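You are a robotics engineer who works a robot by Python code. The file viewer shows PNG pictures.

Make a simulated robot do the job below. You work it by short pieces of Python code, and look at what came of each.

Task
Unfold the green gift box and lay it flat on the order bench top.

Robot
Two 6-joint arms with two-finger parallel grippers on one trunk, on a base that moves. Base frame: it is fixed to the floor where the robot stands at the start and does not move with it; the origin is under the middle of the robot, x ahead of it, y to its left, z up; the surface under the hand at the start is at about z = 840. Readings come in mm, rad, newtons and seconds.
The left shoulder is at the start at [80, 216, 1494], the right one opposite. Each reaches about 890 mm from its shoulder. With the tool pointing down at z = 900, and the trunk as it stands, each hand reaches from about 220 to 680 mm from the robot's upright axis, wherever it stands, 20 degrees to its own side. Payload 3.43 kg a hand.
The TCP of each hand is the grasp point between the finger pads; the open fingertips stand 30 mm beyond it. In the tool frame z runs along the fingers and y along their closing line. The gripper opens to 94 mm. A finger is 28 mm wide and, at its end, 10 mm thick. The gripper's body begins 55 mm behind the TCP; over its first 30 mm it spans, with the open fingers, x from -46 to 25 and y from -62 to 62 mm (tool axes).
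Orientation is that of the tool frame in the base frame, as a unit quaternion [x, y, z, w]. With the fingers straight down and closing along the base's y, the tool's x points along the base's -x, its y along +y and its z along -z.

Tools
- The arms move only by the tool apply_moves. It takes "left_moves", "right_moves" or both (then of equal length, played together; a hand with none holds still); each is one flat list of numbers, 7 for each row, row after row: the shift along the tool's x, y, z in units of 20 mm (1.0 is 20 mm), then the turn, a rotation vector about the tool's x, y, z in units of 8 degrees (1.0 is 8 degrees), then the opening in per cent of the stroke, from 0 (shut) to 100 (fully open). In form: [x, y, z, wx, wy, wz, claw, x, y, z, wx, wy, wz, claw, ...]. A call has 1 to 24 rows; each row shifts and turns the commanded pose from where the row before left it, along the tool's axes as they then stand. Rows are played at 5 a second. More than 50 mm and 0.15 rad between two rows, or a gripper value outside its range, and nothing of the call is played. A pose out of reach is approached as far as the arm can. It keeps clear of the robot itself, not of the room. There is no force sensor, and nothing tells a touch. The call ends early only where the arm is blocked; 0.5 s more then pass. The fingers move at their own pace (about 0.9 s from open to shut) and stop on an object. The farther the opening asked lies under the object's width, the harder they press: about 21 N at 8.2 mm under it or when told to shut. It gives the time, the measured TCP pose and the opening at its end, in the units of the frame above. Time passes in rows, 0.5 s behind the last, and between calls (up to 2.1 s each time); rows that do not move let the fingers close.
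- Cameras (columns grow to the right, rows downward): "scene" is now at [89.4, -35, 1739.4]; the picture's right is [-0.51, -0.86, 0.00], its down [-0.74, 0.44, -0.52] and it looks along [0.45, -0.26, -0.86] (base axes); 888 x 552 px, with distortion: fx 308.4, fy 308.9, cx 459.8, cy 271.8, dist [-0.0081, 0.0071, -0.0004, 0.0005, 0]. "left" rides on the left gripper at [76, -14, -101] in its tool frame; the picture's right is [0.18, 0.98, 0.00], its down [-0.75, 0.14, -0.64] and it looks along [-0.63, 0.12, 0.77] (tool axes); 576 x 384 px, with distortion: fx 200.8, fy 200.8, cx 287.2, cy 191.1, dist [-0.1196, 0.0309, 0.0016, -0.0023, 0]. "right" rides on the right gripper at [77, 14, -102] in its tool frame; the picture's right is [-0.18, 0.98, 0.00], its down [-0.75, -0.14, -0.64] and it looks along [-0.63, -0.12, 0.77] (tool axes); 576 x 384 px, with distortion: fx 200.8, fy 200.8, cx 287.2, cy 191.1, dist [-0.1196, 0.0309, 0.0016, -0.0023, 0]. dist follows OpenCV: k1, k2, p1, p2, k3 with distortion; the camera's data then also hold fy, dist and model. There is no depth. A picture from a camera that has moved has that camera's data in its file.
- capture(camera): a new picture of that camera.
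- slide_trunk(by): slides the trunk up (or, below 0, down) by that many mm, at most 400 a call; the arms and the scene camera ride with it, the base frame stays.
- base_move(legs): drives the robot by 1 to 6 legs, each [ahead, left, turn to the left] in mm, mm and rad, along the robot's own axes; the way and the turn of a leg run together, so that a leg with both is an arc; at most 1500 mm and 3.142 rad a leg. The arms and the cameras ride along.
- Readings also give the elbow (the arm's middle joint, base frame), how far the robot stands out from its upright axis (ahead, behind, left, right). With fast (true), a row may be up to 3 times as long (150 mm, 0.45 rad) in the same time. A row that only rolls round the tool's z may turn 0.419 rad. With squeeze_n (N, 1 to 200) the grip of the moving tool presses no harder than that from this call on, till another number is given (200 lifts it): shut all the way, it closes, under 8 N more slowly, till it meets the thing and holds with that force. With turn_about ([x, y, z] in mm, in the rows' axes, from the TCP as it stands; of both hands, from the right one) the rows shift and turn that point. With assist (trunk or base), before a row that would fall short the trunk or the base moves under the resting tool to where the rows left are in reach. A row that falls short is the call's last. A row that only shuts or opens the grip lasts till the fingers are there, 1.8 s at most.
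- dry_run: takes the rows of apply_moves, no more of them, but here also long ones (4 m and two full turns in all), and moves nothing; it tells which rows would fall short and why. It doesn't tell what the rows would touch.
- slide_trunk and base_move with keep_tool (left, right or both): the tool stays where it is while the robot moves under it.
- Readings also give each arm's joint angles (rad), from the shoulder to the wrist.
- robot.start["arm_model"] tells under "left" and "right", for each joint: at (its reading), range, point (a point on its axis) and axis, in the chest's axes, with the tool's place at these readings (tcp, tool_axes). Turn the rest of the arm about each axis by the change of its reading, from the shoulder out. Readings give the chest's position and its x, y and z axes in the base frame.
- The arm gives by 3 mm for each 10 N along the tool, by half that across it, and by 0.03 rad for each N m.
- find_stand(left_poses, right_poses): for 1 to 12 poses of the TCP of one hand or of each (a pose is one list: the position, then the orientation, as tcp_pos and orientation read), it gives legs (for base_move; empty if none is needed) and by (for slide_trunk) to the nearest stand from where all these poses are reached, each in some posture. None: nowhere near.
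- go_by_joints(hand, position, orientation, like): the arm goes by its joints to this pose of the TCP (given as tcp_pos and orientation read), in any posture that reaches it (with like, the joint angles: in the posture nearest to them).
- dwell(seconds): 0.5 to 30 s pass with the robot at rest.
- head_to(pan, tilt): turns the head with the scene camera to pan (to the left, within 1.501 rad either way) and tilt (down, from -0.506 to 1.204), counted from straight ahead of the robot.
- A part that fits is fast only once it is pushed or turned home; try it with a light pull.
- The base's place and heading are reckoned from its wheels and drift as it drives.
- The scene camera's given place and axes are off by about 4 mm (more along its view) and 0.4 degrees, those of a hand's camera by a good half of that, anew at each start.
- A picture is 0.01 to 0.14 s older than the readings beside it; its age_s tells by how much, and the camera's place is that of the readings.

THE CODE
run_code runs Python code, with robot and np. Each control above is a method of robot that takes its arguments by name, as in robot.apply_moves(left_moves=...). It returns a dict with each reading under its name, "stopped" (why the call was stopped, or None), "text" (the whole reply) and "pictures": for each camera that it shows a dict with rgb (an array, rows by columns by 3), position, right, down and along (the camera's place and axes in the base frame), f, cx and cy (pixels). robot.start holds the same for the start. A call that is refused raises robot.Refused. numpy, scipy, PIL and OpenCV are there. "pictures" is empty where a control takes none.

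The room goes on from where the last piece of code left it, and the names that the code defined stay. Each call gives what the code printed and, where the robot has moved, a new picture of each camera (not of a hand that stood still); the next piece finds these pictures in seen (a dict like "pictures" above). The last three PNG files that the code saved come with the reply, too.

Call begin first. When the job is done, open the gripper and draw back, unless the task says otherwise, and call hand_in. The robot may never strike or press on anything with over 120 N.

Request:
begin()

```text
The code runs in /workdir/runs/start0.
clock: 0.0
left_tcp_pos: [536.9, 280.1, 1049.4]
left_orientation: [0.0, 1.0, -0.001, 0.0]
left_width: 93.8
left_joint angles: [0.141, 0.335, 0.0, 1.641, 0.0, -1.977, -0.141]
left_elbow: [231.4, 235.6, 1164.4]
right_tcp_pos: [513.7, -253.0, 1048.7]
right_orientation: [0.0, 1.0, 0.001, -0.001]
right_width: 94.5
right_joint angles: [0.087, 0.267, 0.0, 1.74, 0.0, -2.009, -0.087]
right_elbow: [211.0, -225.3, 1154.1]
trunk travel left (down, up): [-825.0, 15.0]
robot x, y, heading: [2.8, 1.6, -0.005]
stands out: [583.0, 332.0, 342.0, 316.0]
chest position: [1.2, 0.7, 1492.9]
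chest axes: [[1.0, 0.0, -0.0002], [0.0, 1.0, 0.0], [0.0002, 0.0, 1.0]]
head pan, tilt: [-0.536, 1.026]
at 0 s; pictures: scene, right, left
```

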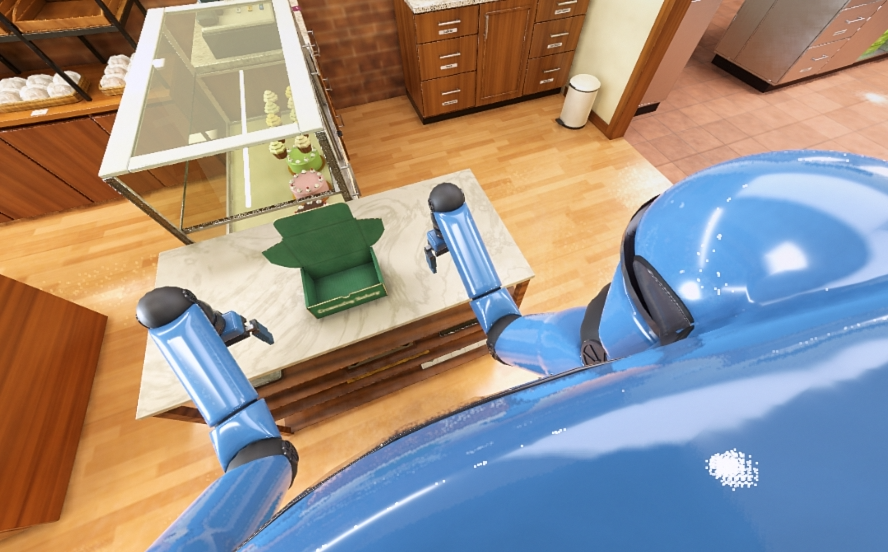

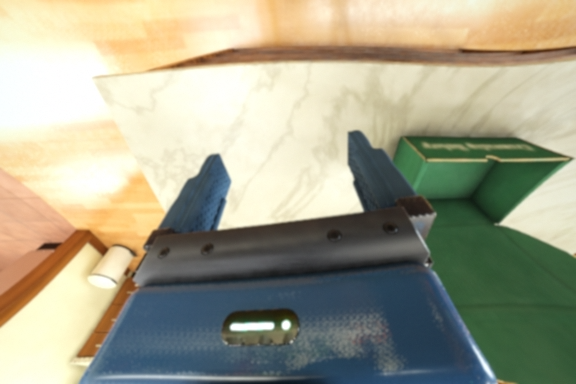

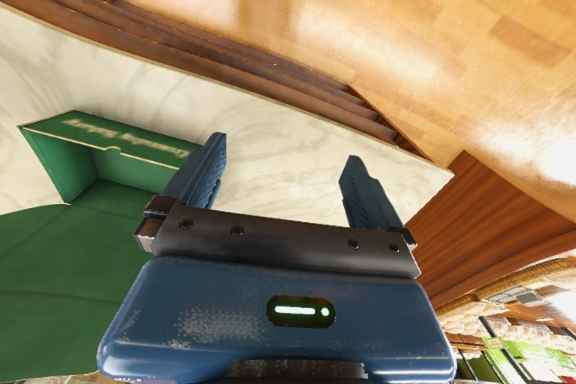

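```python
import numpy as np, cv2
from PIL import Image
print(robot.start.keys())
for k,v in robot.start.items():
    if k not in ('pictures',): print(k, v)
P=robot.start['pictures']
for k,v in P.items(): print(k,{a:(b if a!='rgb' else b.shape) for a,b in v.items()})
def crop(img,x0,y0,x1,y1,s,name):
    im=Image.fromarray(img[y0:y1,x0:x1]).resize((int((x1-x0)*s),int((y1-y0)*s)),Image.LANCZOS); im.save(name)
crop(P['scene']['rgb'],240,180,420,340,6,'a.png')
```

```text
dict_keys(['stopped', 'text', 'clock', 'left_tcp_pos', 'left_orientation', 'left_width', 'left_joint angles', 'left_elbow', 'right_tcp_pos', 'right_orientation', 'right_width', 'right_joint angles', 'right_elbow', 'trunk travel left (down, up)', 'robot x, y, heading', 'stands out', 'chest position', 'chest axes', 'head pan, tilt', 'pictures', 'arm_model'])
stopped None
text clock: 0.0
left_tcp_pos: [536.9, 280.1, 1049.4]
left_orientation: [0.0, 1.0, -0.001, 0.0]
left_width: 93.8
left_joint angles: [0.141, 0.335, 0.0, 1.641, 0.0, -1.977, -0.141]
left_elbow: [231.4, 235.6, 1164.4]
right_tcp_pos: [513.7, -253.0, 1048.7]
right_orientation: [0.0, 1.0, 0.001, -0.001]
right_width: 94.5
right_joint angles: [0.087, 0.267, 0.0, 1.74, 0.0, -2.009, -0.087]
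right_elbow: [211.0, -225.3, 1154.1]
trunk travel left (down, up): [-825.0, 15.0]
robot x, y, heading: [2.8, 1.6, -0.005]
stands out: [583.0, 332.0, 342.0, 316.0]
chest position: [1.2, 0.7, 1492.9]
chest axes: [[1.0, 0.0, -0.0002], [0.0, 1.0, 0.0], [0.0002, 0.0, 1.0]]
head pan, tilt: [-0.536, 1.026]
clock 0.0
left_tcp_pos [536.9, 280.1, 1049.4]
left_orientation [0.0, 1.0, -0.001, 0.0]
left_width 93.8
left_joint angles [0.141, 0.335, 0.0, 1.641, 0.0, -1.977, -0.141]
left_elbow [231.4, 235.6, 1164.4]
right_tcp_pos [513.7, -253.0, 1048.7]
right_orientation [0.0, 1.0, 0.001, -0.001]
right_width 94.5
right_joint angles [0.087, 0.267, 0.0, 1.74, 0.0, -2.009, -0.087]
right_elbow [211.0, -225.3, 1154.1]
trunk travel left (down, up) [-825.0, 15.0]
robot x, y, heading [2.8, 1.6, -0.005]
stands out [583.0, 332.0, 342.0, 316.0]
chest position [1.2, 0.7, 1492.9]
chest axes [[1.0, 0.0, -0.0002], [0.0, 1.0, 0.0], [0.0002, 0.0, 1.0]]
head pan, tilt [-0.536, 1.026]
arm_model {'left': {'at': [0.14102, 0.33598, 0.0, 1.64061, 0.0, -1.97659, -0.14102], 'range': [[-1.8675, 1.8675], [-1.15192, 2.16421], [0.0, 0.0], [0.03491, 2.56563], [-2.86234, 2.86234], [-2.00713, 2.00713], [-3.00197, 3.00197]], 'point': [[79.6, 215.6, 102.1], [79.6, 215.6, 0.2], [115.2, 220.7, -102.4], [232.6, 237.3, -329.7], [339.5, 252.5, -323.6], [535.9, 280.4, -238.3], [535.9, 280.4, -308.3]], 'axis': [[-0.0002, 0.0, 1.0], [0.1406, -0.9901, 0.0], [0.0, 0.0, 0.0], [0.1406, -0.9901, 0.0], [-0.9096, -0.1292, -0.3949], [0.1406, -0.9901, 0.0], [-0.0001, 0.0, 1.0]], 'slides': [False, False, False, False, False, False, False], 'tcp': [536.0, 280.4, -443.3], 'tool_axes': [[-1.0, 0.0, -0.0001], [0.0, 1.0, 0.0], [0.0001, 0.0, -1.0]]}, 'right': {'at': [0.08762, 0.26773, 0.0, 1.74079, 0.0, -2.00852, -0.08762], 'range': [[-1.8675, 1.8675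], [-1.15192, 2.16421], [0.0, 0.0], [0.03491, 2.56563], [-2.86234, 2.86234], [-2.00713, 2.00713], [-3.00197, 3.00197]], 'point': [[79.6, -215.6, 102.1], [79.6, -215.6, 0.2], [108.3, -218.2, -104.6], [210.8, -227.2, -339.5], [318.1, -236.6, -329.9], [512.9, -253.7, -238.3], [512.9, -253.7, -308.3]], 'axis': [[0.0002, 0.0, -1.0], [-0.0875, -0.9962, 0.0], [0.0, 0.0, 0.0], [-0.0875, -0.9962, 0.0], [0.9021, -0.0793, 0.4241], [-0.0876, -0.9962, 0.0], [0.0002, 0.0, -1.0]], 'slides': [False, False, False, False, False, False, False], 'tcp': [513.0, -253.7, -443.3], 'tool_axes': [[-1.0, 0.0, -0.0002], [0.0, 1.0, 0.0], [0.0002, 0.0, -1.0]]}}
scene {'position': array([  89.4,  -35. , 1739.4]), 'right': array([-5.105e-01, -8.599e-01,  1.000e-04]), 'down': array([-0.7356,  0.4366, -0.5179]), 'along': array([ 0.4453, -0.2645, -0.8555]), 'f': 308.4, 'cx': 459.8, 'cy': 271.8, 'fy': 308.9, 'dist': array([-0.0081,  0.0071, -0.0004,  0.0005,  0.    ]), 'model': 'radial', 'age_s': 0.097, 'rgb': (552, 888, 3)}
right {'position': array([ 436. , -238.4, 1152. ]), 'right': array([1.840e-01, 9.829e-01, 5.000e-04]), 'down': array([ 0.7535, -0.1414,  0.642 ]), 'along': array([ 0.6311, -0.1178, -0.7666]), 'f': 200.8, 'cx': 287.2, 'cy': 191.1, 'fy': 200.8, 'dist': array([-0.1196,  0.0309,  0.0016, -0.0023,  0.    ]), 'model': 'radial', 'age_s': 0.085, 'rgb': (384, 576, 3)}
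left {'position': array([ 462.1,  266. , 1149.3]), 'right': array([-1.835e-01,  9.830e-01,  4.000e-04]), 'down': array([0.754 , 0.1405, 0.6417]), 'along': array([ 0.6308,  0.118 , -0.767 ]), 'f': 200.8, 'cx': 287.2, 'cy': 191.1, 'fy': 200.8, 'dist': array([-0.1196,  0.0309,  0.0016, -0.0023,  0.    ]), 'model': 'radial', 'age_s': 0.083, 'rgb': (384, 576, 3)}
at 0 s; pictures: a.png
```

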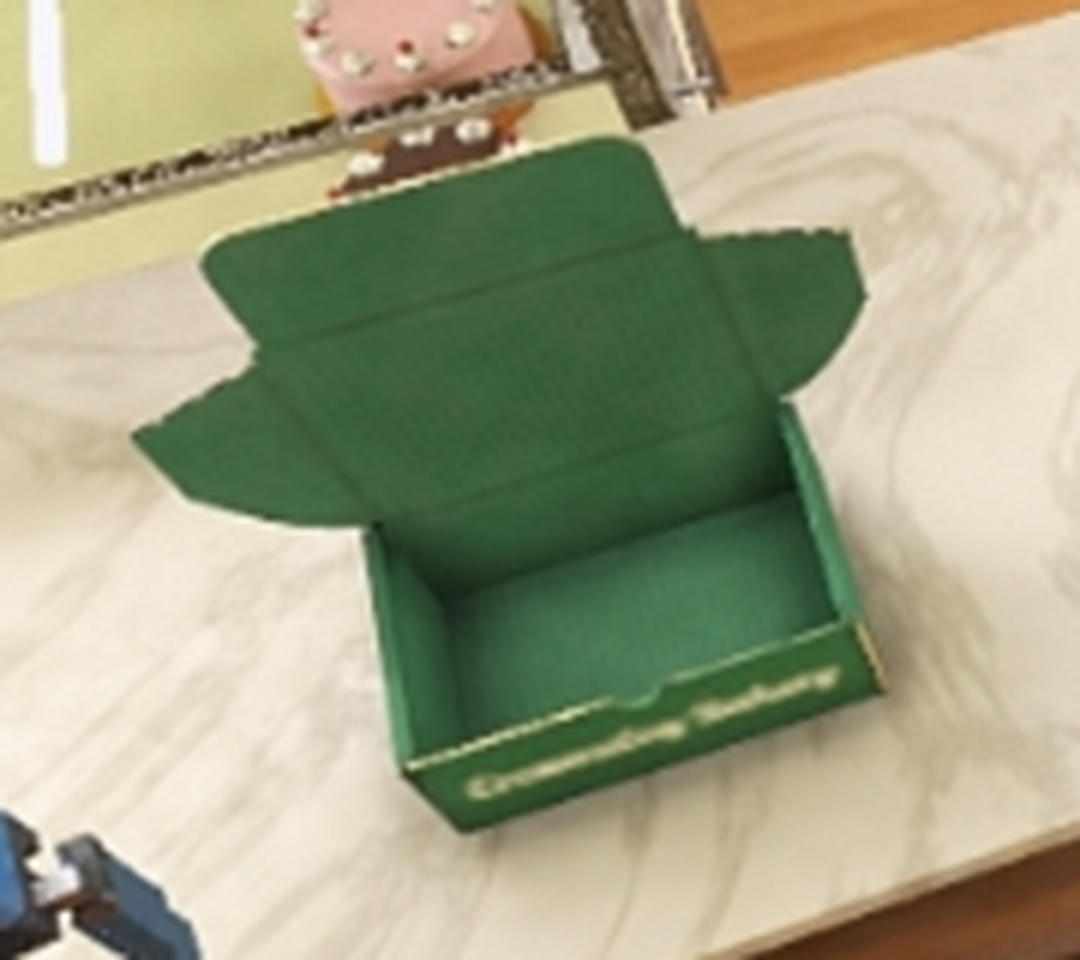

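```python
from scipy.spatial.transform import Rotation as Rot
np.set_printoptions(precision=1,suppress=True,linewidth=160)
def K(c): return np.array([[c['f'],0,c['cx']],[0,c['fy'],c['cy']],[0,0,1]])
def CR(c): return np.array([c['right'],c['down'],c['along']],float)
def ray(c,u,v):
    p=cv2.undistortPointsIter(np.array([[[u,v]]],float),K(c),np.array(c['dist'],float),None,None,(cv2.TERM_CRITERIA_COUNT|cv2.TERM_CRITERIA_EPS,100,1e-9))[0,0]
    d=CR(c).T@np.array([p[0],p[1],1]); return np.array(c['position'],float),d/np.linalg.norm(d)
def onz(c,u,v,z):
    o,d=ray(c,u,v); return o+d*(z-o[2])/d[2]
def proj(c,pts):
    pts=np.atleast_2d(np.array(pts,float))
    q=(pts-np.array(c['position']))@CR(c).T
    r,_=cv2.projectPoints(q,np.zeros(3),np.zeros(3),K(c),np.array(c['dist'],float))
    return r[:,0]
def tri(*obs):
    A=np.zeros((3,3));b=np.zeros(3);rs=[]
    for c,u,v in obs:
        o,d=ray(c,u,v);M=np.eye(3)-np.outer(d,d);A+=M;b+=M@o;rs.append((o,M))
    p=np.linalg.solve(A,b)
    return p,[round(float(np.linalg.norm(M@(p-o))),1) for o,M in rs]
S=P['scene']
def s6(x,y): return 240+x/6-0.5,180+y/6-0.5
for n,(x,y) in dict(FLb=(462,832),FRb=(885,692),BLi=(445,600),BRi=(800,490)).items(): print(n,onz(S,*s6(x,y),840))
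for n,(x,y) in dict(t1=(136,418),t2=(535,275),t3=(470,169),t4=(160,252)).items(): print(n,onz(S,x,y,840))
print('FL top',tri((S,*s6(405,768)),(P['right'],573,158),))
print('FR top',tri((S,*s6(858,622)),(P['right'],423,160),(P['left'],19,126)))
print('notch',tri((S,*s6(635,705)),(P['right'],492,158),(P['left'],113,149)))
print('FRb',tri((S,*s6(885,692)),(P['right'],402,137),(P['left'],76,110)))
```

```text
FLb [640.8 159.4 840. ]
FRb [603.4 -63.9 840. ]
BLi [782.5 125.3 840. ]
BRi [749.4 -74.5 840. ]
t1 [606.6 655.7 840. ]
t2 [ 416.6 -525.7  840. ]
t3 [ 976.  -612.1  840. ]
t4 [1171.8  561.8  840. ]
FL top (array([643.1, 156.9, 915.4]), [1.3, 1.3])
FR top (array([611.5, -67.1, 908.9]), [3.0, 2.2, 0.9])
notch (array([625.6,  47.3, 909. ]), [4.2, 2.5, 1.9])
FRb (array([612.2, -64.4, 830.7]), [3.1, 2.1, 0.9])
at 0 s; pictures: none, as the robot has not moved
```

```python
from scipy.spatial.transform import Slerp
ST=dict(robot.start)
def upd(r):
    global ST
    for k,v in r.items():
        if k not in('pictures',): ST[k]=v
    if r.get('stopped'): print('STOPPED:',r['stopped'])
    return r
def pose(h): return np.array(ST[h+'_tcp_pos'],float),Rot.from_quat(ST[h+'_orientation'])
CMD={h:[*pose(h),100.] for h in('left','right')}
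R0=Rot.from_quat([0,1,0,0])
def yaw(d): return Rot.from_euler('z',d,degrees=True)
def rows_for(h,wps,n_list):
    p,R,g=CMD[h];rows=[]
    for (p1,R1,g1),n in zip(wps,n_list):
        p1=np.array(p1,float)
        dv=(R.inv()*R1).as_rotvec();p0=p.copy();Rs=R;g0=g
        for i in range(1,n+1):
            pi=p0+(p1-p0)*i/n;Ri=Rs*Rot.from_rotvec(dv*i/n)
            rows.append([*(R.inv().apply(pi-p)/20),*(np.degrees((R.inv()*Ri).as_rotvec())/8),g1])
            p,R=pi,Ri
        g=g1
    return rows,(p,R,g)
def fill(h,wps):
    p,R,g=CMD[h];out=[]
    for w in wps:
        w=list(w)+[None]*(3-len(w))
        p=p if w[0] is None else np.array(w[0],float);R=R if w[1] is None else w[1];g=g if w[2] is None else w[2]
        out.append((p,R,g))
    return out
def counts(h,wps,step,astep):
    p,R,g=CMD[h];ns=[]
    for p1,R1,g1 in wps:
        ns.append(max(1,int(np.ceil(np.linalg.norm(p1-p)/step-1e-6)),int(np.ceil(np.degrees((R.inv()*R1).magnitude())/astep-1e-6))));p,R=p1,R1
    return ns
def show():
    for h in('left','right'):
        p,R=pose(h);print(h,p,'err',p-CMD[h][0],'aerr',np.degrees((R*CMD[h][1].inv()).as_rotvec()),'w',ST[h+'_width'],'q',ST[h+'_joint angles'])
def move(left=None,right=None,step=30,astep=7,quiet=False,dry=False,**kw):
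    W={h:fill(h,w) for h,w in(('left',left),('right',right)) if w is not None}
    N=[counts(h,w,step,astep) for h,w in W.items()]
    N=list(np.max(np.array(N),axis=0))
    RR={h:rows_for(h,w,N) for h,w in W.items()}
    tot=sum(N)
    if dry:
        r=robot.dry_run(**{h+'_moves':[float(x) for row in RR[h][0] for x in row] for h in W});print(r['text']);return r
    for i in range(0,tot,24):
        r=upd(robot.apply_moves(**{h+'_moves':[float(x) for row in RR[h][0][i:i+24] for x in row] for h in W},**kw))
        if r.get('stopped'):
            print(r['text'])
            for h in W: CMD[h]=[*pose(h),RR[h][1][2]]
            return r
    for h in W: CMD[h]=list(RR[h][1])
    if not quiet: show()
    return r
r=move(left=[([560,270,1060],yaw(-99)*R0)],right=[([520,-220,1060],yaw(81)*R0)])
print(r['text'])
```

```text
left [ 548.5  276.6 1057.9] err [-11.5   6.6  -2.1] aerr [ 0.2  0.3 46. ] w 93.8 q [0.126, 0.375, 0.0, 1.6, -0.002, -1.979, -1.051]
right [ 517.1 -237.8 1052.6] err [ -2.9 -17.8  -7.4] aerr [ -0.1  -0.4 -43.2] w 94.5 q [0.051, 0.274, 0.0, 1.742, -0.003, -2.011, -0.709]
clock: 2.0
left_tcp_pos: [548.5, 276.6, 1057.9]
left_orientation: [0.446, 0.895, -0.001, -0.003]
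left_width: 93.8
left_joint angles: [0.126, 0.375, 0.0, 1.6, -0.002, -1.979, -1.051]
left_elbow: [246.4, 236.6, 1170.1]
right_tcp_pos: [517.1, -237.8, 1052.6]
right_orientation: [-0.324, 0.946, -0.003, 0.002]
right_width: 94.5
right_joint angles: [0.051, 0.274, 0.0, 1.742, -0.003, -2.011, -0.709]
right_elbow: [215.1, -218.2, 1156.3]
right hand out of reach, approached as far as the arm can: row 8 (row 8: joint 5 at its end (1 is at the shoulder); short by 4.0 mm and 0.087 rad)
left joints allow a turn about the tool's z of: [1.92, -4.014]
right joints allow a turn about the tool's z of: [3.665, -2.269]
trunk travel left (down, up): [-825.0, 15.0]
robot x, y, heading: [2.8, 1.6, -0.005]
stands out: [608.0, 332.0, 352.0, 304.0]
chest position: [1.2, 0.8, 1492.9]
chest axes: [[1.0, 0.0, -0.0003], [0.0, 1.0, 0.0], [0.0003, 0.0, 1.0]]
head pan, tilt: [-0.536, 1.026]
at 2 s; pictures: scene, right, left
```

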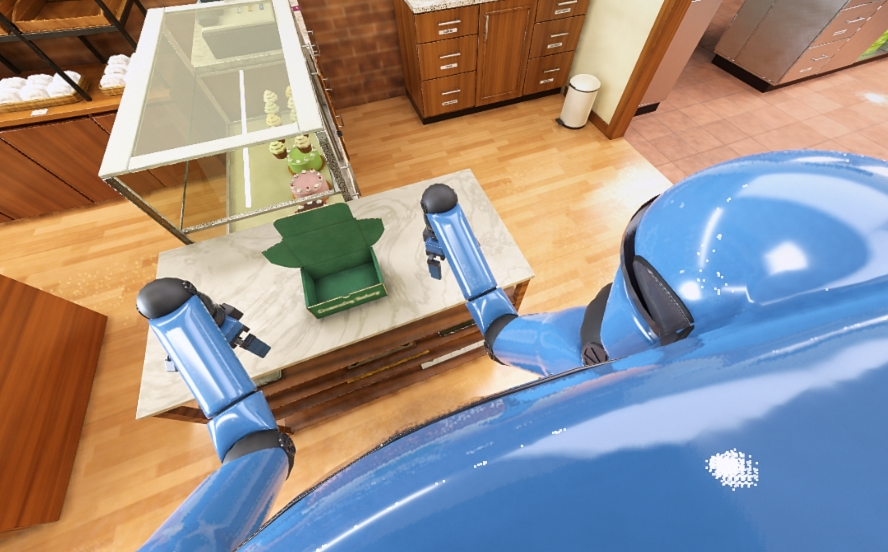

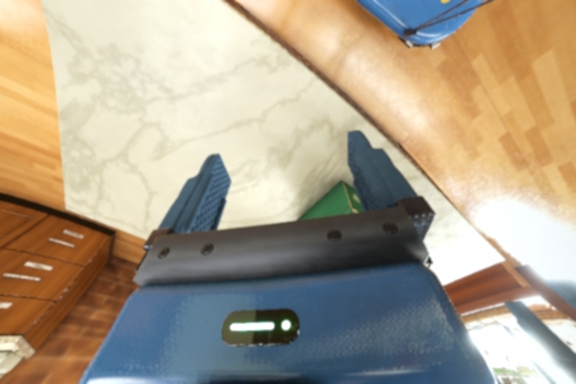

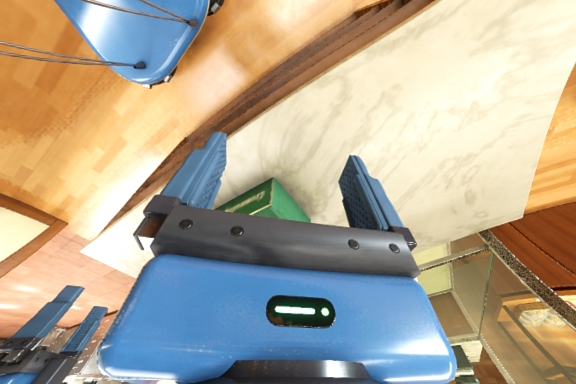

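```python
for h in('left','right'): CMD[h]=[*pose(h),100.]
L=seen['left'];Rr=seen['right']
for z in(0,60,120,200):
    print(z,onz(L,148,86,z),onz(L,215,10,z),onz(L,180,60,z),onz(Rr,435,47,z),onz(Rr,408,46,z))
print(tri((L,148,86),(Rr,435,47)))
AM=robot.start['arm_model']
def fk(h,q,full=False):
    m=AM[h];T=np.eye(4);pts=[]
    for i in range(7):
        ax=np.array(m['axis'][i]);p=np.array(m['point'][i])
        pts.append((T@np.r_[p,1])[:3])
        if np.linalg.norm(ax)<.5: continue
        R=Rot.from_rotvec(ax/np.linalg.norm(ax)*(q[i]-m['at'][i])).as_matrix()
        A=np.eye(4);A[:3,:3]=R;A[:3,3]=p-R@p;T=T@A
    p=(T@np.r_[m['tcp'],1])[:3];R=T[:3,:3]@np.array(m['tool_axes']).T
    return (p,Rot.from_matrix(R),pts) if full else (p,Rot.from_matrix(R))
from scipy.optimize import least_squares
def ik(h,p,R,q0=None,chest=None,axes=None):
    c=np.array(ST['chest position'] if chest is None else chest);A=np.array(ST['chest axes'] if axes is None else axes)
    pc=A@(np.array(p)-c);Rc=Rot.from_matrix(A)*R
    q0=np.array(ST[h+'_joint angles'] if q0 is None else q0,float);idx=[0,1,3,4,5,6];rg=np.array(AM[h]['range'])[idx]
    def f(x):
        q=np.zeros(7);q[idx]=x;pp,RR=fk(h,q);return np.r_[pp-pc,200*(RR*Rc.inv()).as_rotvec()]
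    s=least_squares(f,np.clip(q0[idx],rg[:,0]+1e-3,rg[:,1]-1e-3),bounds=(rg[:,0],rg[:,1]))
    q=np.zeros(7);q[idx]=s.x;return q,float(np.linalg.norm(s.fun))
for h in('left','right'):
    p,R=fk(h,ST[h+'_joint angles']);print(p+ST['chest position'],ST[h+'_tcp_pos'],R.as_quat()*1000)
import inspect
print([m for m in dir(robot) if not m.startswith('_')])
```

```text
0 [ 126.2 -378.9    0. ] [193.8 158.4   0. ] [ 189.8 -137.5    0. ] [130.9 392.6   0. ] [198.9 268.1   0. ]
60 [ 145.3 -342.3   60. ] [209.3 167.1  60. ] [ 205.5 -113.4   60. ] [147.3 357.9  60. ] [211.7 239.9  60. ]
120 [ 164.3 -305.7  120. ] [224.9 175.8 120. ] [221.3 -89.4 120. ] [163.7 323.3 120. ] [224.6 211.8 120. ]
200 [ 189.7 -256.9  200. ] [245.6 187.4 200. ] [242.3 -57.3 200. ] [185.6 277.2 200. ] [241.8 174.2 200. ]
(array([320.4,  15.6, 649.4]), [11.6, 11.6])
[ 550.   276.2 1055.4] [548.5, 276.6, 1057.9] [445.8 895.1  -0.3  -2.1]
[ 517.6 -237.6 1052.7] [517.1, -237.8, 1052.6] [-322.5  946.6   -2.2    1.9]
['Refused', 'start']
at 2 s; pictures: none, as the robot has not moved
```

```python
S0=seen['scene']
r=upd(robot.base_move(legs=[[0,0,-0.156],[0,143,0],[130,0,0]]))
print(r['text'])
r=upd(robot.head_to(pan=0,tilt=1.0))
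print(r['text'])
for h in('left','right'): CMD[h]=[*pose(h),100.]
```

```text
clock: 6.1
left_tcp_pos: [739.8, 307.6, 1053.5]
left_orientation: [0.514, 0.858, -0.002, -0.002]
left_width: 93.8
left_joint angles: [0.126, 0.374, 0.0, 1.6, -0.002, -1.977, -1.045]
left_elbow: [432.6, 318.8, 1169.7]
right_tcp_pos: [626.1, -194.0, 1053.2]
right_orientation: [-0.247, 0.969, -0.002, 0.002]
right_width: 94.5
right_joint angles: [0.051, 0.274, 0.0, 1.742, -0.003, -2.011, -0.709]
right_elbow: [328.9, -133.5, 1155.6]
trunk travel left (down, up): [-825.0, 15.0]
robot x, y, heading: [153.6, 119.8, -0.16]
stands out: [609.0, 360.0, 359.0, 365.0]
chest position: [154.4, 123.4, 1493.7]
chest axes: [[0.9875, -0.1576, -0.0013], [0.1576, 0.9875, 0.0], [0.0013, -0.0002, 1.0]]
head pan, tilt: [-0.536, 1.026]
clock: 7.5
left_tcp_pos: [739.5, 308.4, 1055.0]
left_orientation: [0.514, 0.858, -0.002, -0.002]
left_width: 93.8
left_joint angles: [0.126, 0.374, 0.0, 1.6, -0.002, -1.977, -1.045]
left_elbow: [431.1, 320.7, 1170.3]
right_tcp_pos: [625.9, -193.5, 1052.9]
right_orientation: [-0.247, 0.969, -0.004, 0.002]
right_width: 94.5
right_joint angles: [0.051, 0.274, 0.0, 1.742, -0.003, -2.011, -0.709]
right_elbow: [328.9, -133.5, 1155.6]
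trunk travel left (down, up): [-825.0, 15.0]
robot x, y, heading: [153.5, 119.8, -0.16]
stands out: [608.0, 360.0, 359.0, 365.0]
chest position: [153.3, 123.1, 1493.2]
chest axes: [[0.9875, -0.1576, -0.0004], [0.1576, 0.9875, 0.0], [0.0004, 0.0, 1.0]]
head pan, tilt: [0.0, 1.0]
at 7 s; pictures: scene, right, left
```

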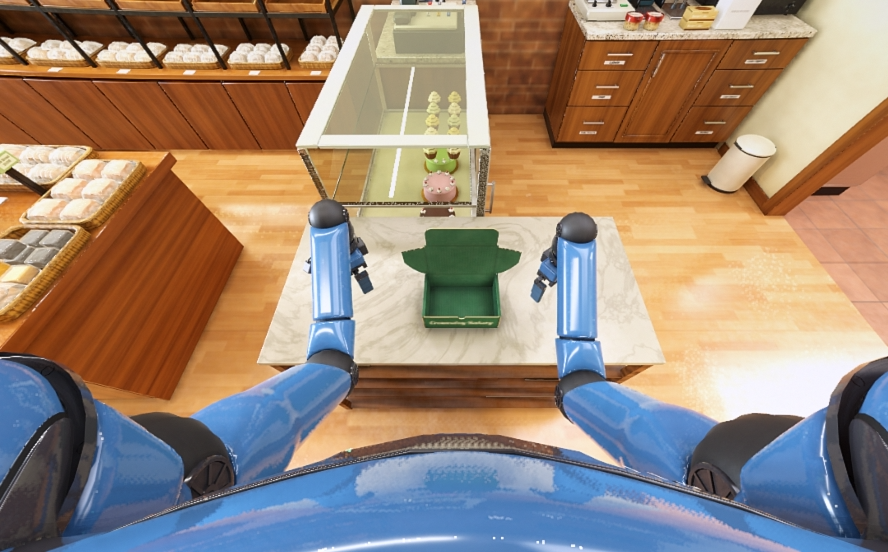

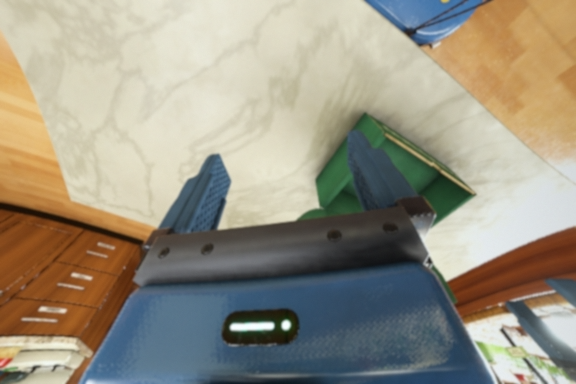

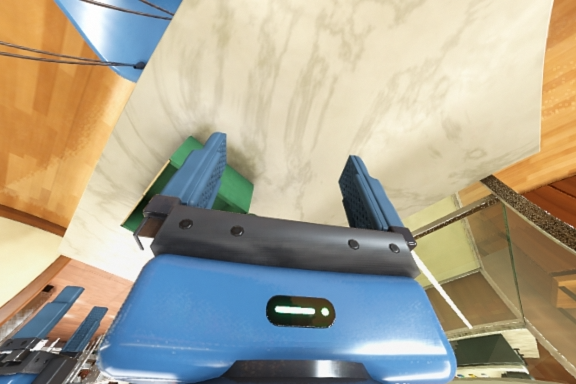

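```python
S1=seen['scene']
def zoom(c,x0,y0,x1,y1,s,name,grid=10,gamma=1.0,marks=None):
    img=c['rgb'][y0:y1,x0:x1]
    if gamma!=1: img=(255*(img/255.)**gamma).astype(np.uint8)
    im=cv2.resize(img,None,fx=s,fy=s,interpolation=cv2.INTER_CUBIC).copy()
    if grid:
        for x in range((x0//grid+1)*grid,x1,grid):
            X=int((x-x0+.5)*s);cv2.line(im,(X,0),(X,6),(255,0,0),1)
            if x%(2*grid)==0: cv2.putText(im,str(x),(X-12,18),0,.4,(255,0,0),1)
        for y in range((y0//grid+1)*grid,y1,grid):
            Y=int((y-y0+.5)*s);cv2.line(im,(0,Y),(6,Y),(255,0,0),1)
            if y%(2*grid)==0: cv2.putText(im,str(y),(8,Y+4),0,.4,(255,0,0),1)
    if marks is not None:
        for u,v in marks: cv2.circle(im,(int((u-x0+.5)*s),int((v-y0+.5)*s)),3,(255,0,255),1)
    Image.fromarray(im).save(name)
    return lambda X,Y:(x0+(X+.5)/s-.5,y0+(Y+.5)/s-.5)
z1=zoom(S1,390,215,535,340,7,'a.png',gamma=.8)
```

```text
at 7 s; pictures: a.png
```

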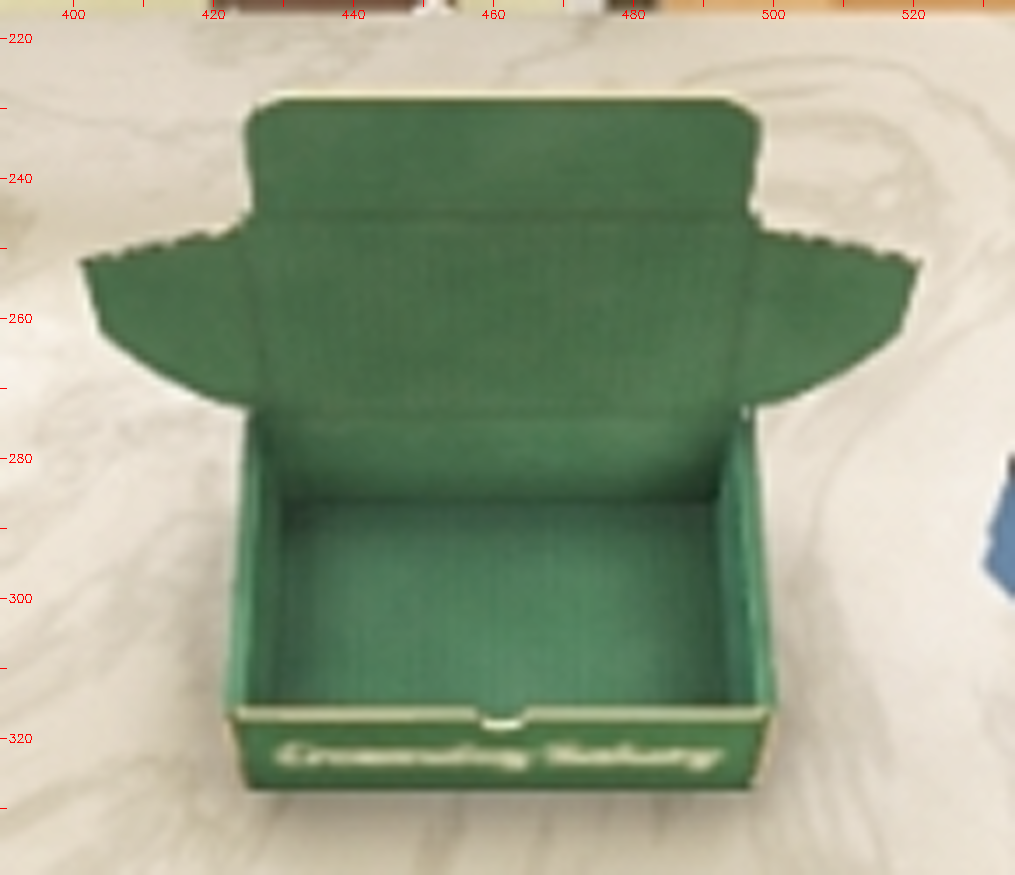

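```python
TH=-9.3
O=np.array([695.,36.,838.]);RW=yaw(TH)
def toW(p): return RW.inv().apply(np.array(p,float)-O)
def toB(p): return RW.apply(np.array(p,float))+O
pairs=dict(FLb=((462,832),(247,790)),FRb=((885,692),(757,790)),FLt=((405,768),(226,710)),FRt=((858,622),(778,710)),BLt=((365,532),(248,410)),BRt=((792,402),(755,408)),
 BLi=((445,600),(283,502)),BRi=((800,490),(718,498)),lidL=((253,350),(246,213)),lidR=((695,230),(757,213)),dL=((132,436),(80,261)),dR=((850,232),(922,261)),dL2=((185,498),(102,333)),dR2=((866,297),(900,333)),tuckL=((225,238),(285,97)),tuckR=((600,137),(720,97)))
for n,(a,b) in pairs.items():
    p,e=tri((S,*s6(*a)),(S1,*z1(*b)));print(n,toW(p),e)
for n,(a,b) in dict(t1=((136,418),(257,363)),t2=((535,275),(665,363)),t3=((470,169),(612,217))).items():
    p,e=tri((S,*a),(S1,*b));print(n,toW(p),e,toW(onz(S1,*b,838)))
for h in('left','right'): print(toW(pose(h)[0]))
print(toW(ST['chest position']))
```

```text
FLb [-84.4 106.8  21.5] [0.2, 0.2]
FRb [ -82.9 -114.9   18.7] [0.9, 0.9]
FLt [-71.3 111.1  75.9] [0.0, 0.0]
FRt [ -75.9 -116.7   84.5] [1.9, 1.9]
BLt [ 72.5 111.6  80.8] [1.2, 1.2]
BRt [  72.3 -116.4   83.1] [2.0, 2.0]
BLi [ 68.8 100.9   6.3] [0.1, 0.1]
BRi [  58.4 -103.6   24.6] [3.2, 3.2]
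lidL [ 69.3  97.1 231.3] [0.0, 0.0]
lidR [  77.2 -104.   221.3] [0.7, 0.7]
dL [ 72.  167.9 196.2] [0.3, 0.3]
dR [  73.2 -173.5  195. ] [0.7, 0.7]
dL2 [ 63.3 164.9 155.8] [0.7, 0.7]
dR2 [  67.6 -170.9  151.6] [0.7, 0.7]
tuckL [ 71.2  76.8 297.8] [0.3, 0.3]
tuckR [ 72.9 -82.5 296.4] [0.5, 0.5]
t1 [-194.7  582.6   18.9] [0.4, 0.4] [-189.   594.8    0. ]
t2 [-184.5 -598.7    3.4] [0.1, 0.1] [-183.5 -601.1    0. ]
t3 [ 395.7 -600.4   -9.1] [1.3, 1.3] [ 388.9 -595.6    0. ]
[ -0.1 276.  217. ]
[ -31.1 -237.7  214.9]
[-548.7   -1.6  655.2]
at 7 s; pictures: none, as the robot has not moved
```

```python
def ori(z,x):
    z=np.array(z,float);z/=np.linalg.norm(z);x=np.array(x,float);x-=z*(x@z);x/=np.linalg.norm(x)
    return Rot.from_matrix(np.array([x,np.cross(z,x),z]).T)
def poseW(h):
    p,R=pose(h);return toW(p),RW.inv()*R
def cmdW(h): return toW(CMD[h][0]),RW.inv()*CMD[h][1]
def show():
    for h in('left','right'):
        p,R=poseW(h);pc,Rc=cmdW(h);M=R.as_matrix()
        print(h,p,'err',p-pc,'aerr',np.degrees((R*Rc.inv()).as_rotvec()),'w',ST[h+'_width'],'z',np.round(M[:,2],2).tolist(),'q',np.round(ST[h+'_joint angles'],2).tolist())
    print('t',ST['clock'])
def move(left=None,right=None,step=30,astep=7,quiet=False,dry=False,**kw):
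    W={}
    for h,w in(('left',left),('right',right)):
        if w is None: continue
        ww=[]
        for e in w:
            e=list(e)+[None]*(3-len(e))
            ww.append((None if e[0] is None else toB(e[0]),None if e[1] is None else RW*e[1],e[2]))
        W[h]=fill(h,ww)
    N=list(np.max(np.array([counts(h,w,step,astep) for h,w in W.items()]),axis=0))
    RR={h:rows_for(h,w,N) for h,w in W.items()}
    tot=sum(N)
    if dry:
        r=robot.dry_run(**{h+'_moves':[float(x) for row in RR[h][0] for x in row] for h in W});print(r['text']);return r
    for i in range(0,tot,24):
        r=upd(robot.apply_moves(**{h+'_moves':[float(x) for row in RR[h][0][i:i+24] for x in row] for h in W},**kw))
        if r.get('stopped') or 'out of reach' in r['text'] or 'short by' in r['text']:
            print(r['text'])
            for h in W: CMD[h]=[*pose(h),RR[h][1][2]]
            raise RuntimeError('move cut short')
    for h in W: CMD[h]=list(RR[h][1])
    if not quiet: show()
    return r
def chk(h,p,R,q0=None,dz=0):
    c=np.array(ST['chest position'])+[0,0,dz]
    q,e=ik(h,toB(p),RW*R,q0,chest=c);print(h,np.array(p),'q',np.round(q,2).tolist(),'e',round(e,1));return q
def sd(a): return np.sin(np.radians(a))
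def cd(a): return np.cos(np.radians(a))
Rl=ori([0,-sd(15),-cd(15)],[0,1,0])
q=chk('left',[-40,276,200],Rl);chk('left',[-30,-35,130],Rl,q)
move(left=[([-45,276,205],None),([-45,260,200],Rl),([-30,-35,135],Rl)],right=[([-30,-300,200],None),([-30,-300,200],None),([-30,-300,200],R0)])
```

```text
left [-40 276 200] q [0.26, 0.28, 0.0, 1.66, 0.28, -2.0, -1.72] e 0.0
left [-30 -35 130] q [-0.42, 0.36, 0.0, 1.32, 0.24, -1.57, -1.14] e 0.0
left [-30.2 -36.8 135.2] err [-0.2 -1.8  0.2] aerr [0.2 0.  0. ] w 93.8 z [-0.0, -0.25, -0.97] q [-0.43, 0.36, 0.0, 1.34, 0.24, -1.59, -1.13]
right [ -30.4 -300.7  200.2] err [-0.4 -0.7  0.2] aerr [-0.1 -0.1 -0.1] w 94.5 z [0.0, -0.0, -1.0] q [0.19, 0.29, 0.0, 1.68, -0.0, -1.96, -0.19]
t 12.0
at 12 s; pictures: scene, right, left
```

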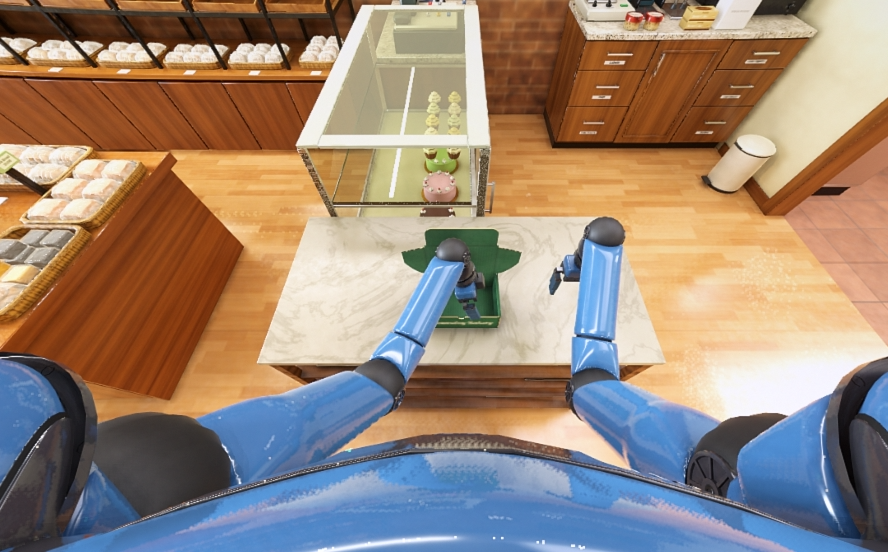

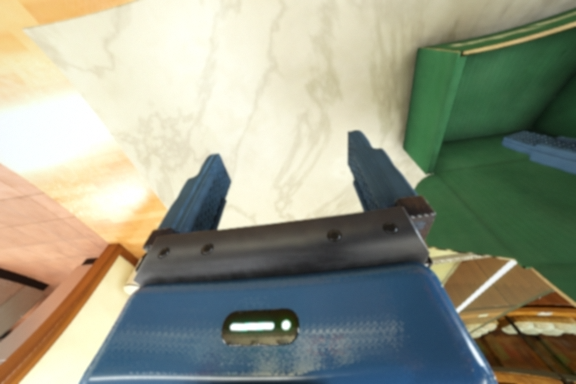

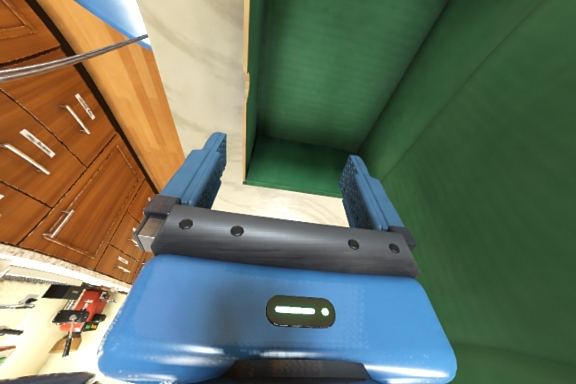

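```python
L1=seen['left'];R1=seen['right']
z2=zoom(L1,225,100,385,215,7,'a.png',gamma=.55)
z3=zoom(R1,390,10,576,200,5,'b.png',gamma=.6)
```

```text
at 12 s; pictures: a.png, b.png
```

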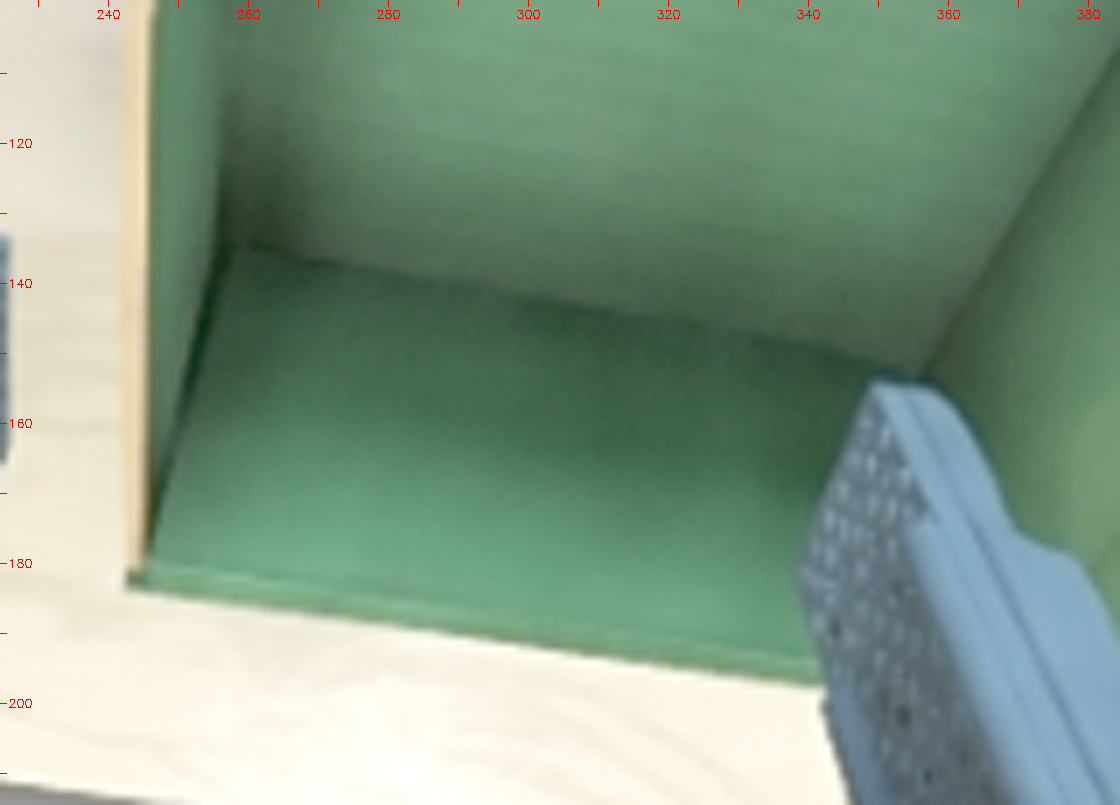

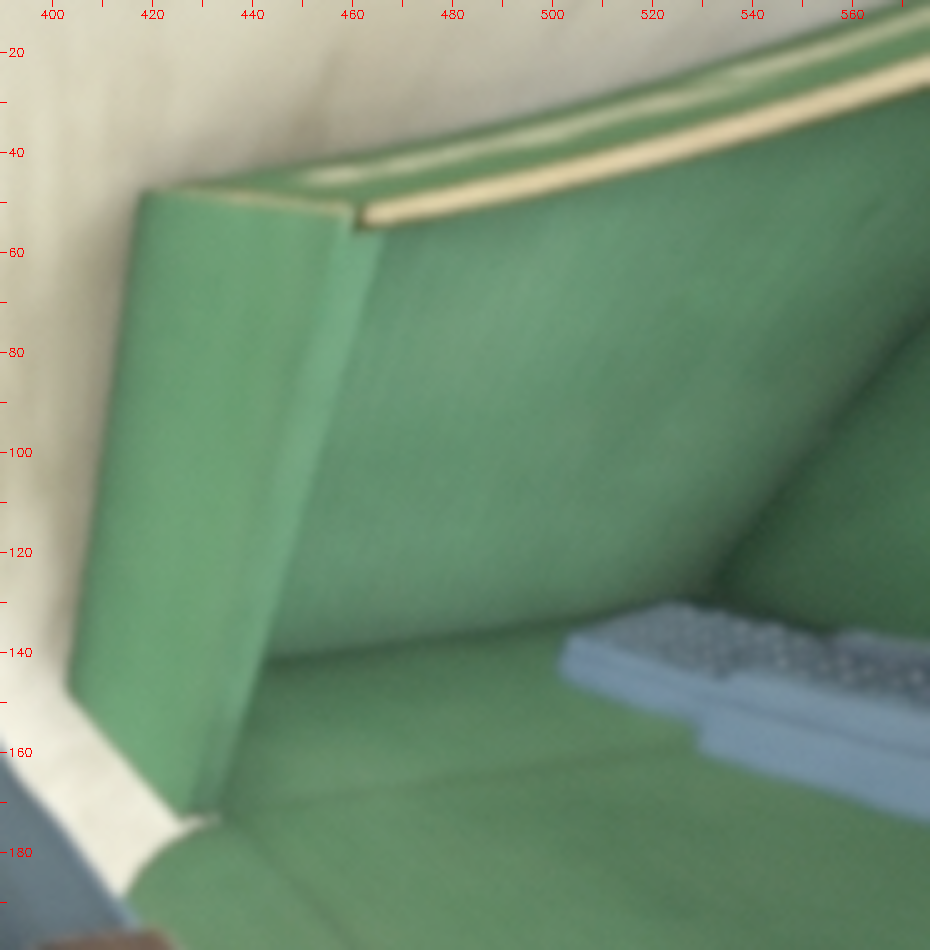

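```python
Rl0=ori([0,0,-1],[0,1,0])
q=chk('left',[-30,-150,130],Rl0);chk('left',[-30,-150,85],Rl0,q)
# gripper outline from the hand camera (tool frame)
def ray_tool(h,c,u,v):
    p,R=pose(h);o,d=ray(c,u,v);return R.inv().apply(o-p),R.inv().apply(d)
for uv in[(100,365),(455,375),(150,260),(420,280),(137,235),(418,265),(145,213),(415,235)]:
    o,d=ray_tool('left',L1,*uv);print(uv,o+d*(25-o[0])/d[0],o+d*(14-o[0])/d[0])
for uv in[(225,134),(213,133),(204,148),(193,151),(160,193),(349,155),(359,156),(370,178),(378,180),(400,226)]:
    o,d=ray_tool('left',L1,*uv);print(uv,o+d*(14-o[0])/d[0],o+d*(10-o[0])/d[0])
move(right=[([-60,-400,190],None)],quiet=True)
move(left=[([-30,-150,135],Rl0),([-30,-150,90],Rl0)])
L2=robot.capture(camera='left')['pictures']['left']
z2=zoom(L2,130,0,480,220,3.5,'a.png',gamma=.55)
```

```text
left [ -30 -150  130] q [-0.7, 0.69, 0.0, 0.8, -0.0, -1.49, -0.88] e 0.0
left [ -30 -150   85] q [-0.7, 0.78, 0.0, 0.48, -0.0, -1.26, -0.88] e 0.0
(100, 365) [ 25.  -38.9 -95.7] [ 14.  -44.3 -94.7]
(455, 375) [ 25.   35.  -96.3] [ 14.   45.7 -95.4]
(150, 260) [ 25.  -40.3 -74.6] [ 14.  -46.1 -69. ]
(420, 280) [ 25.   38.2 -73.5] [ 14.   49.6 -67.6]
(137, 235) [ 25.  -47.4 -67.8] [ 14.  -54.7 -60.6]
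(418, 265) [ 25.   40.4 -68. ] [ 14.   52.3 -61. ]
(145, 213) [ 25.  -49.3 -59.6] [ 14.  -57.1 -50.7]
(415, 235) [ 25.   46.4 -54.7] [ 14.   59.5 -44.7]
(225, 134) [ 14.  -44.3  23.9] [ 10.  -46.3  32. ]
(213, 133) [ 14.  -51.9  22.7] [ 10.  -54.4  30.8]
(204, 148) [ 14.  -51.2   2.2] [ 10.  -53.6   8.8]
(193, 151) [ 14.  -55.8  -2.7] [ 10.  -58.5   3.6]
(160, 193) [ 14.  -56.8 -39. ] [ 10.  -59.6 -35. ]
(349, 155) [14.  42.6 24.1] [10.  46.2 32.2]
(359, 156) [14.  50.8 25.5] [10.  55.  33.7]
(370, 178) [14.  50.1 -1.7] [10.  54.2  4.7]
(378, 180) [14.  55.4 -2.4] [10. 60.  4.]
(400, 226) [ 14.   53.3 -40. ] [ 10.   57.7 -36. ]
left [ -29.3 -149.7   89.8] err [ 0.7  0.3 -0.2] aerr [0.  0.  0.1] w 93.8 z [0.0, 0.0, -1.0] q [-0.7, 0.76, 0.0, 0.53, 0.0, -1.29, -0.88]
right [ -59.7 -400.8  188.8] err [ 0.3 -0.8 -1.2] aerr [-0.1 -0.   0. ] w 94.5 z [0.0, -0.0, -1.0] q [0.43, 0.28, 0.0, 1.65, -0.0, -1.93, -0.42]
t 15.0
at 15 s; pictures: scene, right, left, a.png
```

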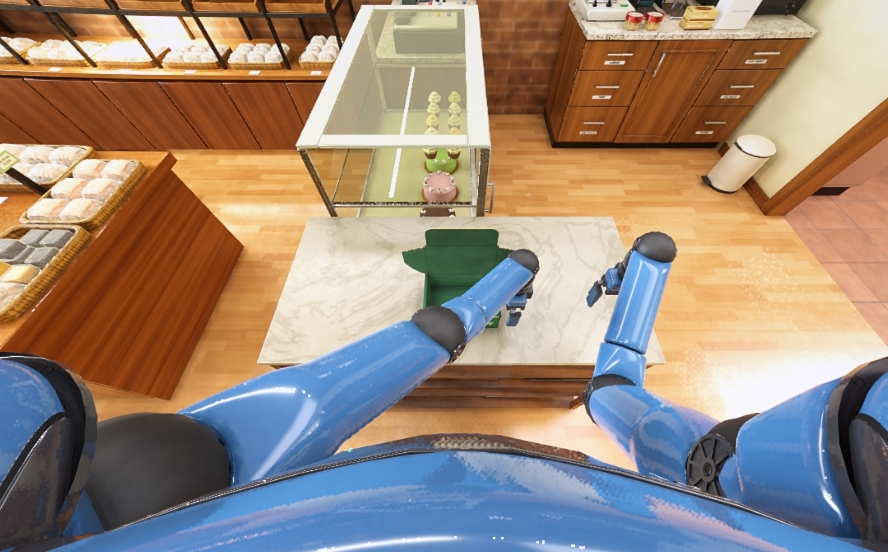

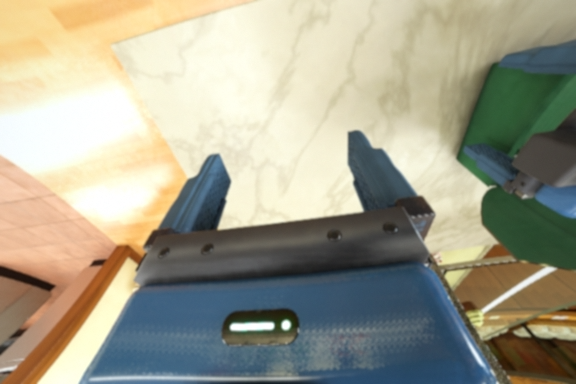

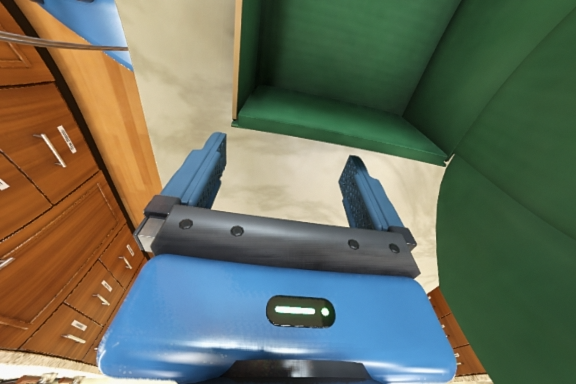

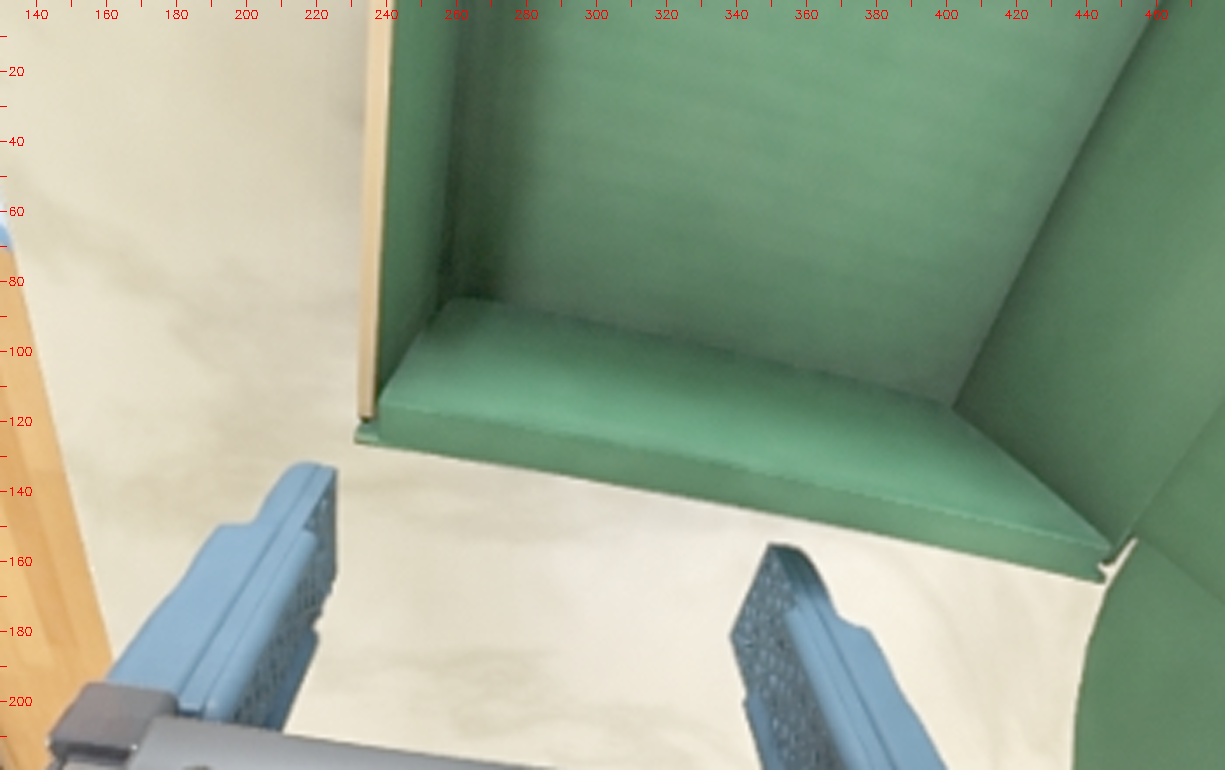

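```python
zL1=lambda X,Y:(225+(X+.5)/7-.5,100+(Y+.5)/7-.5)
def T(*obs):
    p,e=tri(*obs);return toW(p),e
def onW(c,u,v,axis,val):
    o,d=ray(c,u,v);o=toW(o);d=RW.inv().apply(d);return o+d*(val-o[axis])/d[axis]
print('outer top front',T((L1,*zL1(127,588)),(L2,*z2(356,442)),(R1,*z3(352,207))))
print('inner top front',T((L1,*zL1(150,568)),(L2,*z2(380,405)),(R1,*z3(385,232))))
print('inner bot front',T((L1,*zL1(235,250)),(L2,*z2(450,300))))
print('inner bot back',T((L1,*zL1(915,380)),(L2,*z2(952,405))))
print('outer top back',T((L2,*z2(1103,582)),(R1,*z3(180,822))))
print('inner top back',T((L2,*z2(1110,545)),(R1,*z3(222,815))))
print('outer bot front',onW(R1,*z3(140,190),2,0),'back',onW(R1,*z3(66,690),2,0))
for z in(74,78): print([onW(L2,*z2(*p),2,z) for p in[(356,442),(380,405),(1103,582),(1110,545),(360,418),(375,418),(368,0),(392,0)]])
z4=zoom(L2,222,70,292,135,14,'a.png',gamma=.5)
z5=zoom(L2,390,100,470,175,12,'b.png',gamma=.5)
```

```text
outer top front (array([ -67.6, -120.6,   81.3]), [0.8, 2.1, 2.2])
inner top front (array([ -63.4, -113.3,   82.5]), [1.0, 1.9, 1.3])
inner bot front (array([ -61. , -115.7,    1.7]), [0.1, 0.1])
inner bot back (array([  74.1, -112.8,    7.2]), [0.4, 0.4])
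outer top back (array([  78.1, -121.5,   81. ]), [2.0, 2.0])
inner top back (array([  72.8, -112.9,   84.3]), [3.7, 3.7])
outer bot front [ -67.7 -117.7    0. ] back [  82.7 -116.9    0. ]
[array([ -67.6, -125.3,   74. ]), array([ -63.8, -118.1,   74. ]), array([  82.9, -124.2,   74. ]), array([  78.4, -116.2,   74. ]), array([ -67.1, -120.9,   74. ]), array([ -64.6, -120.5,   74. ]), array([-68.3, -65. ,  74. ]), array([-65.3, -64.5,  74. ])]
[array([ -66.8, -123.5,   78. ]), array([ -63.1, -116.6,   78. ]), array([  78.5, -122.5,   78. ]), array([  74.1, -114.8,   78. ]), array([ -66.2, -119.3,   78. ]), array([ -63.8, -118.9,   78. ]), array([-67.4, -65.4,  78. ]), array([-64.5, -64.9,  78. ])]
at 15 s; pictures: a.png, b.png
```

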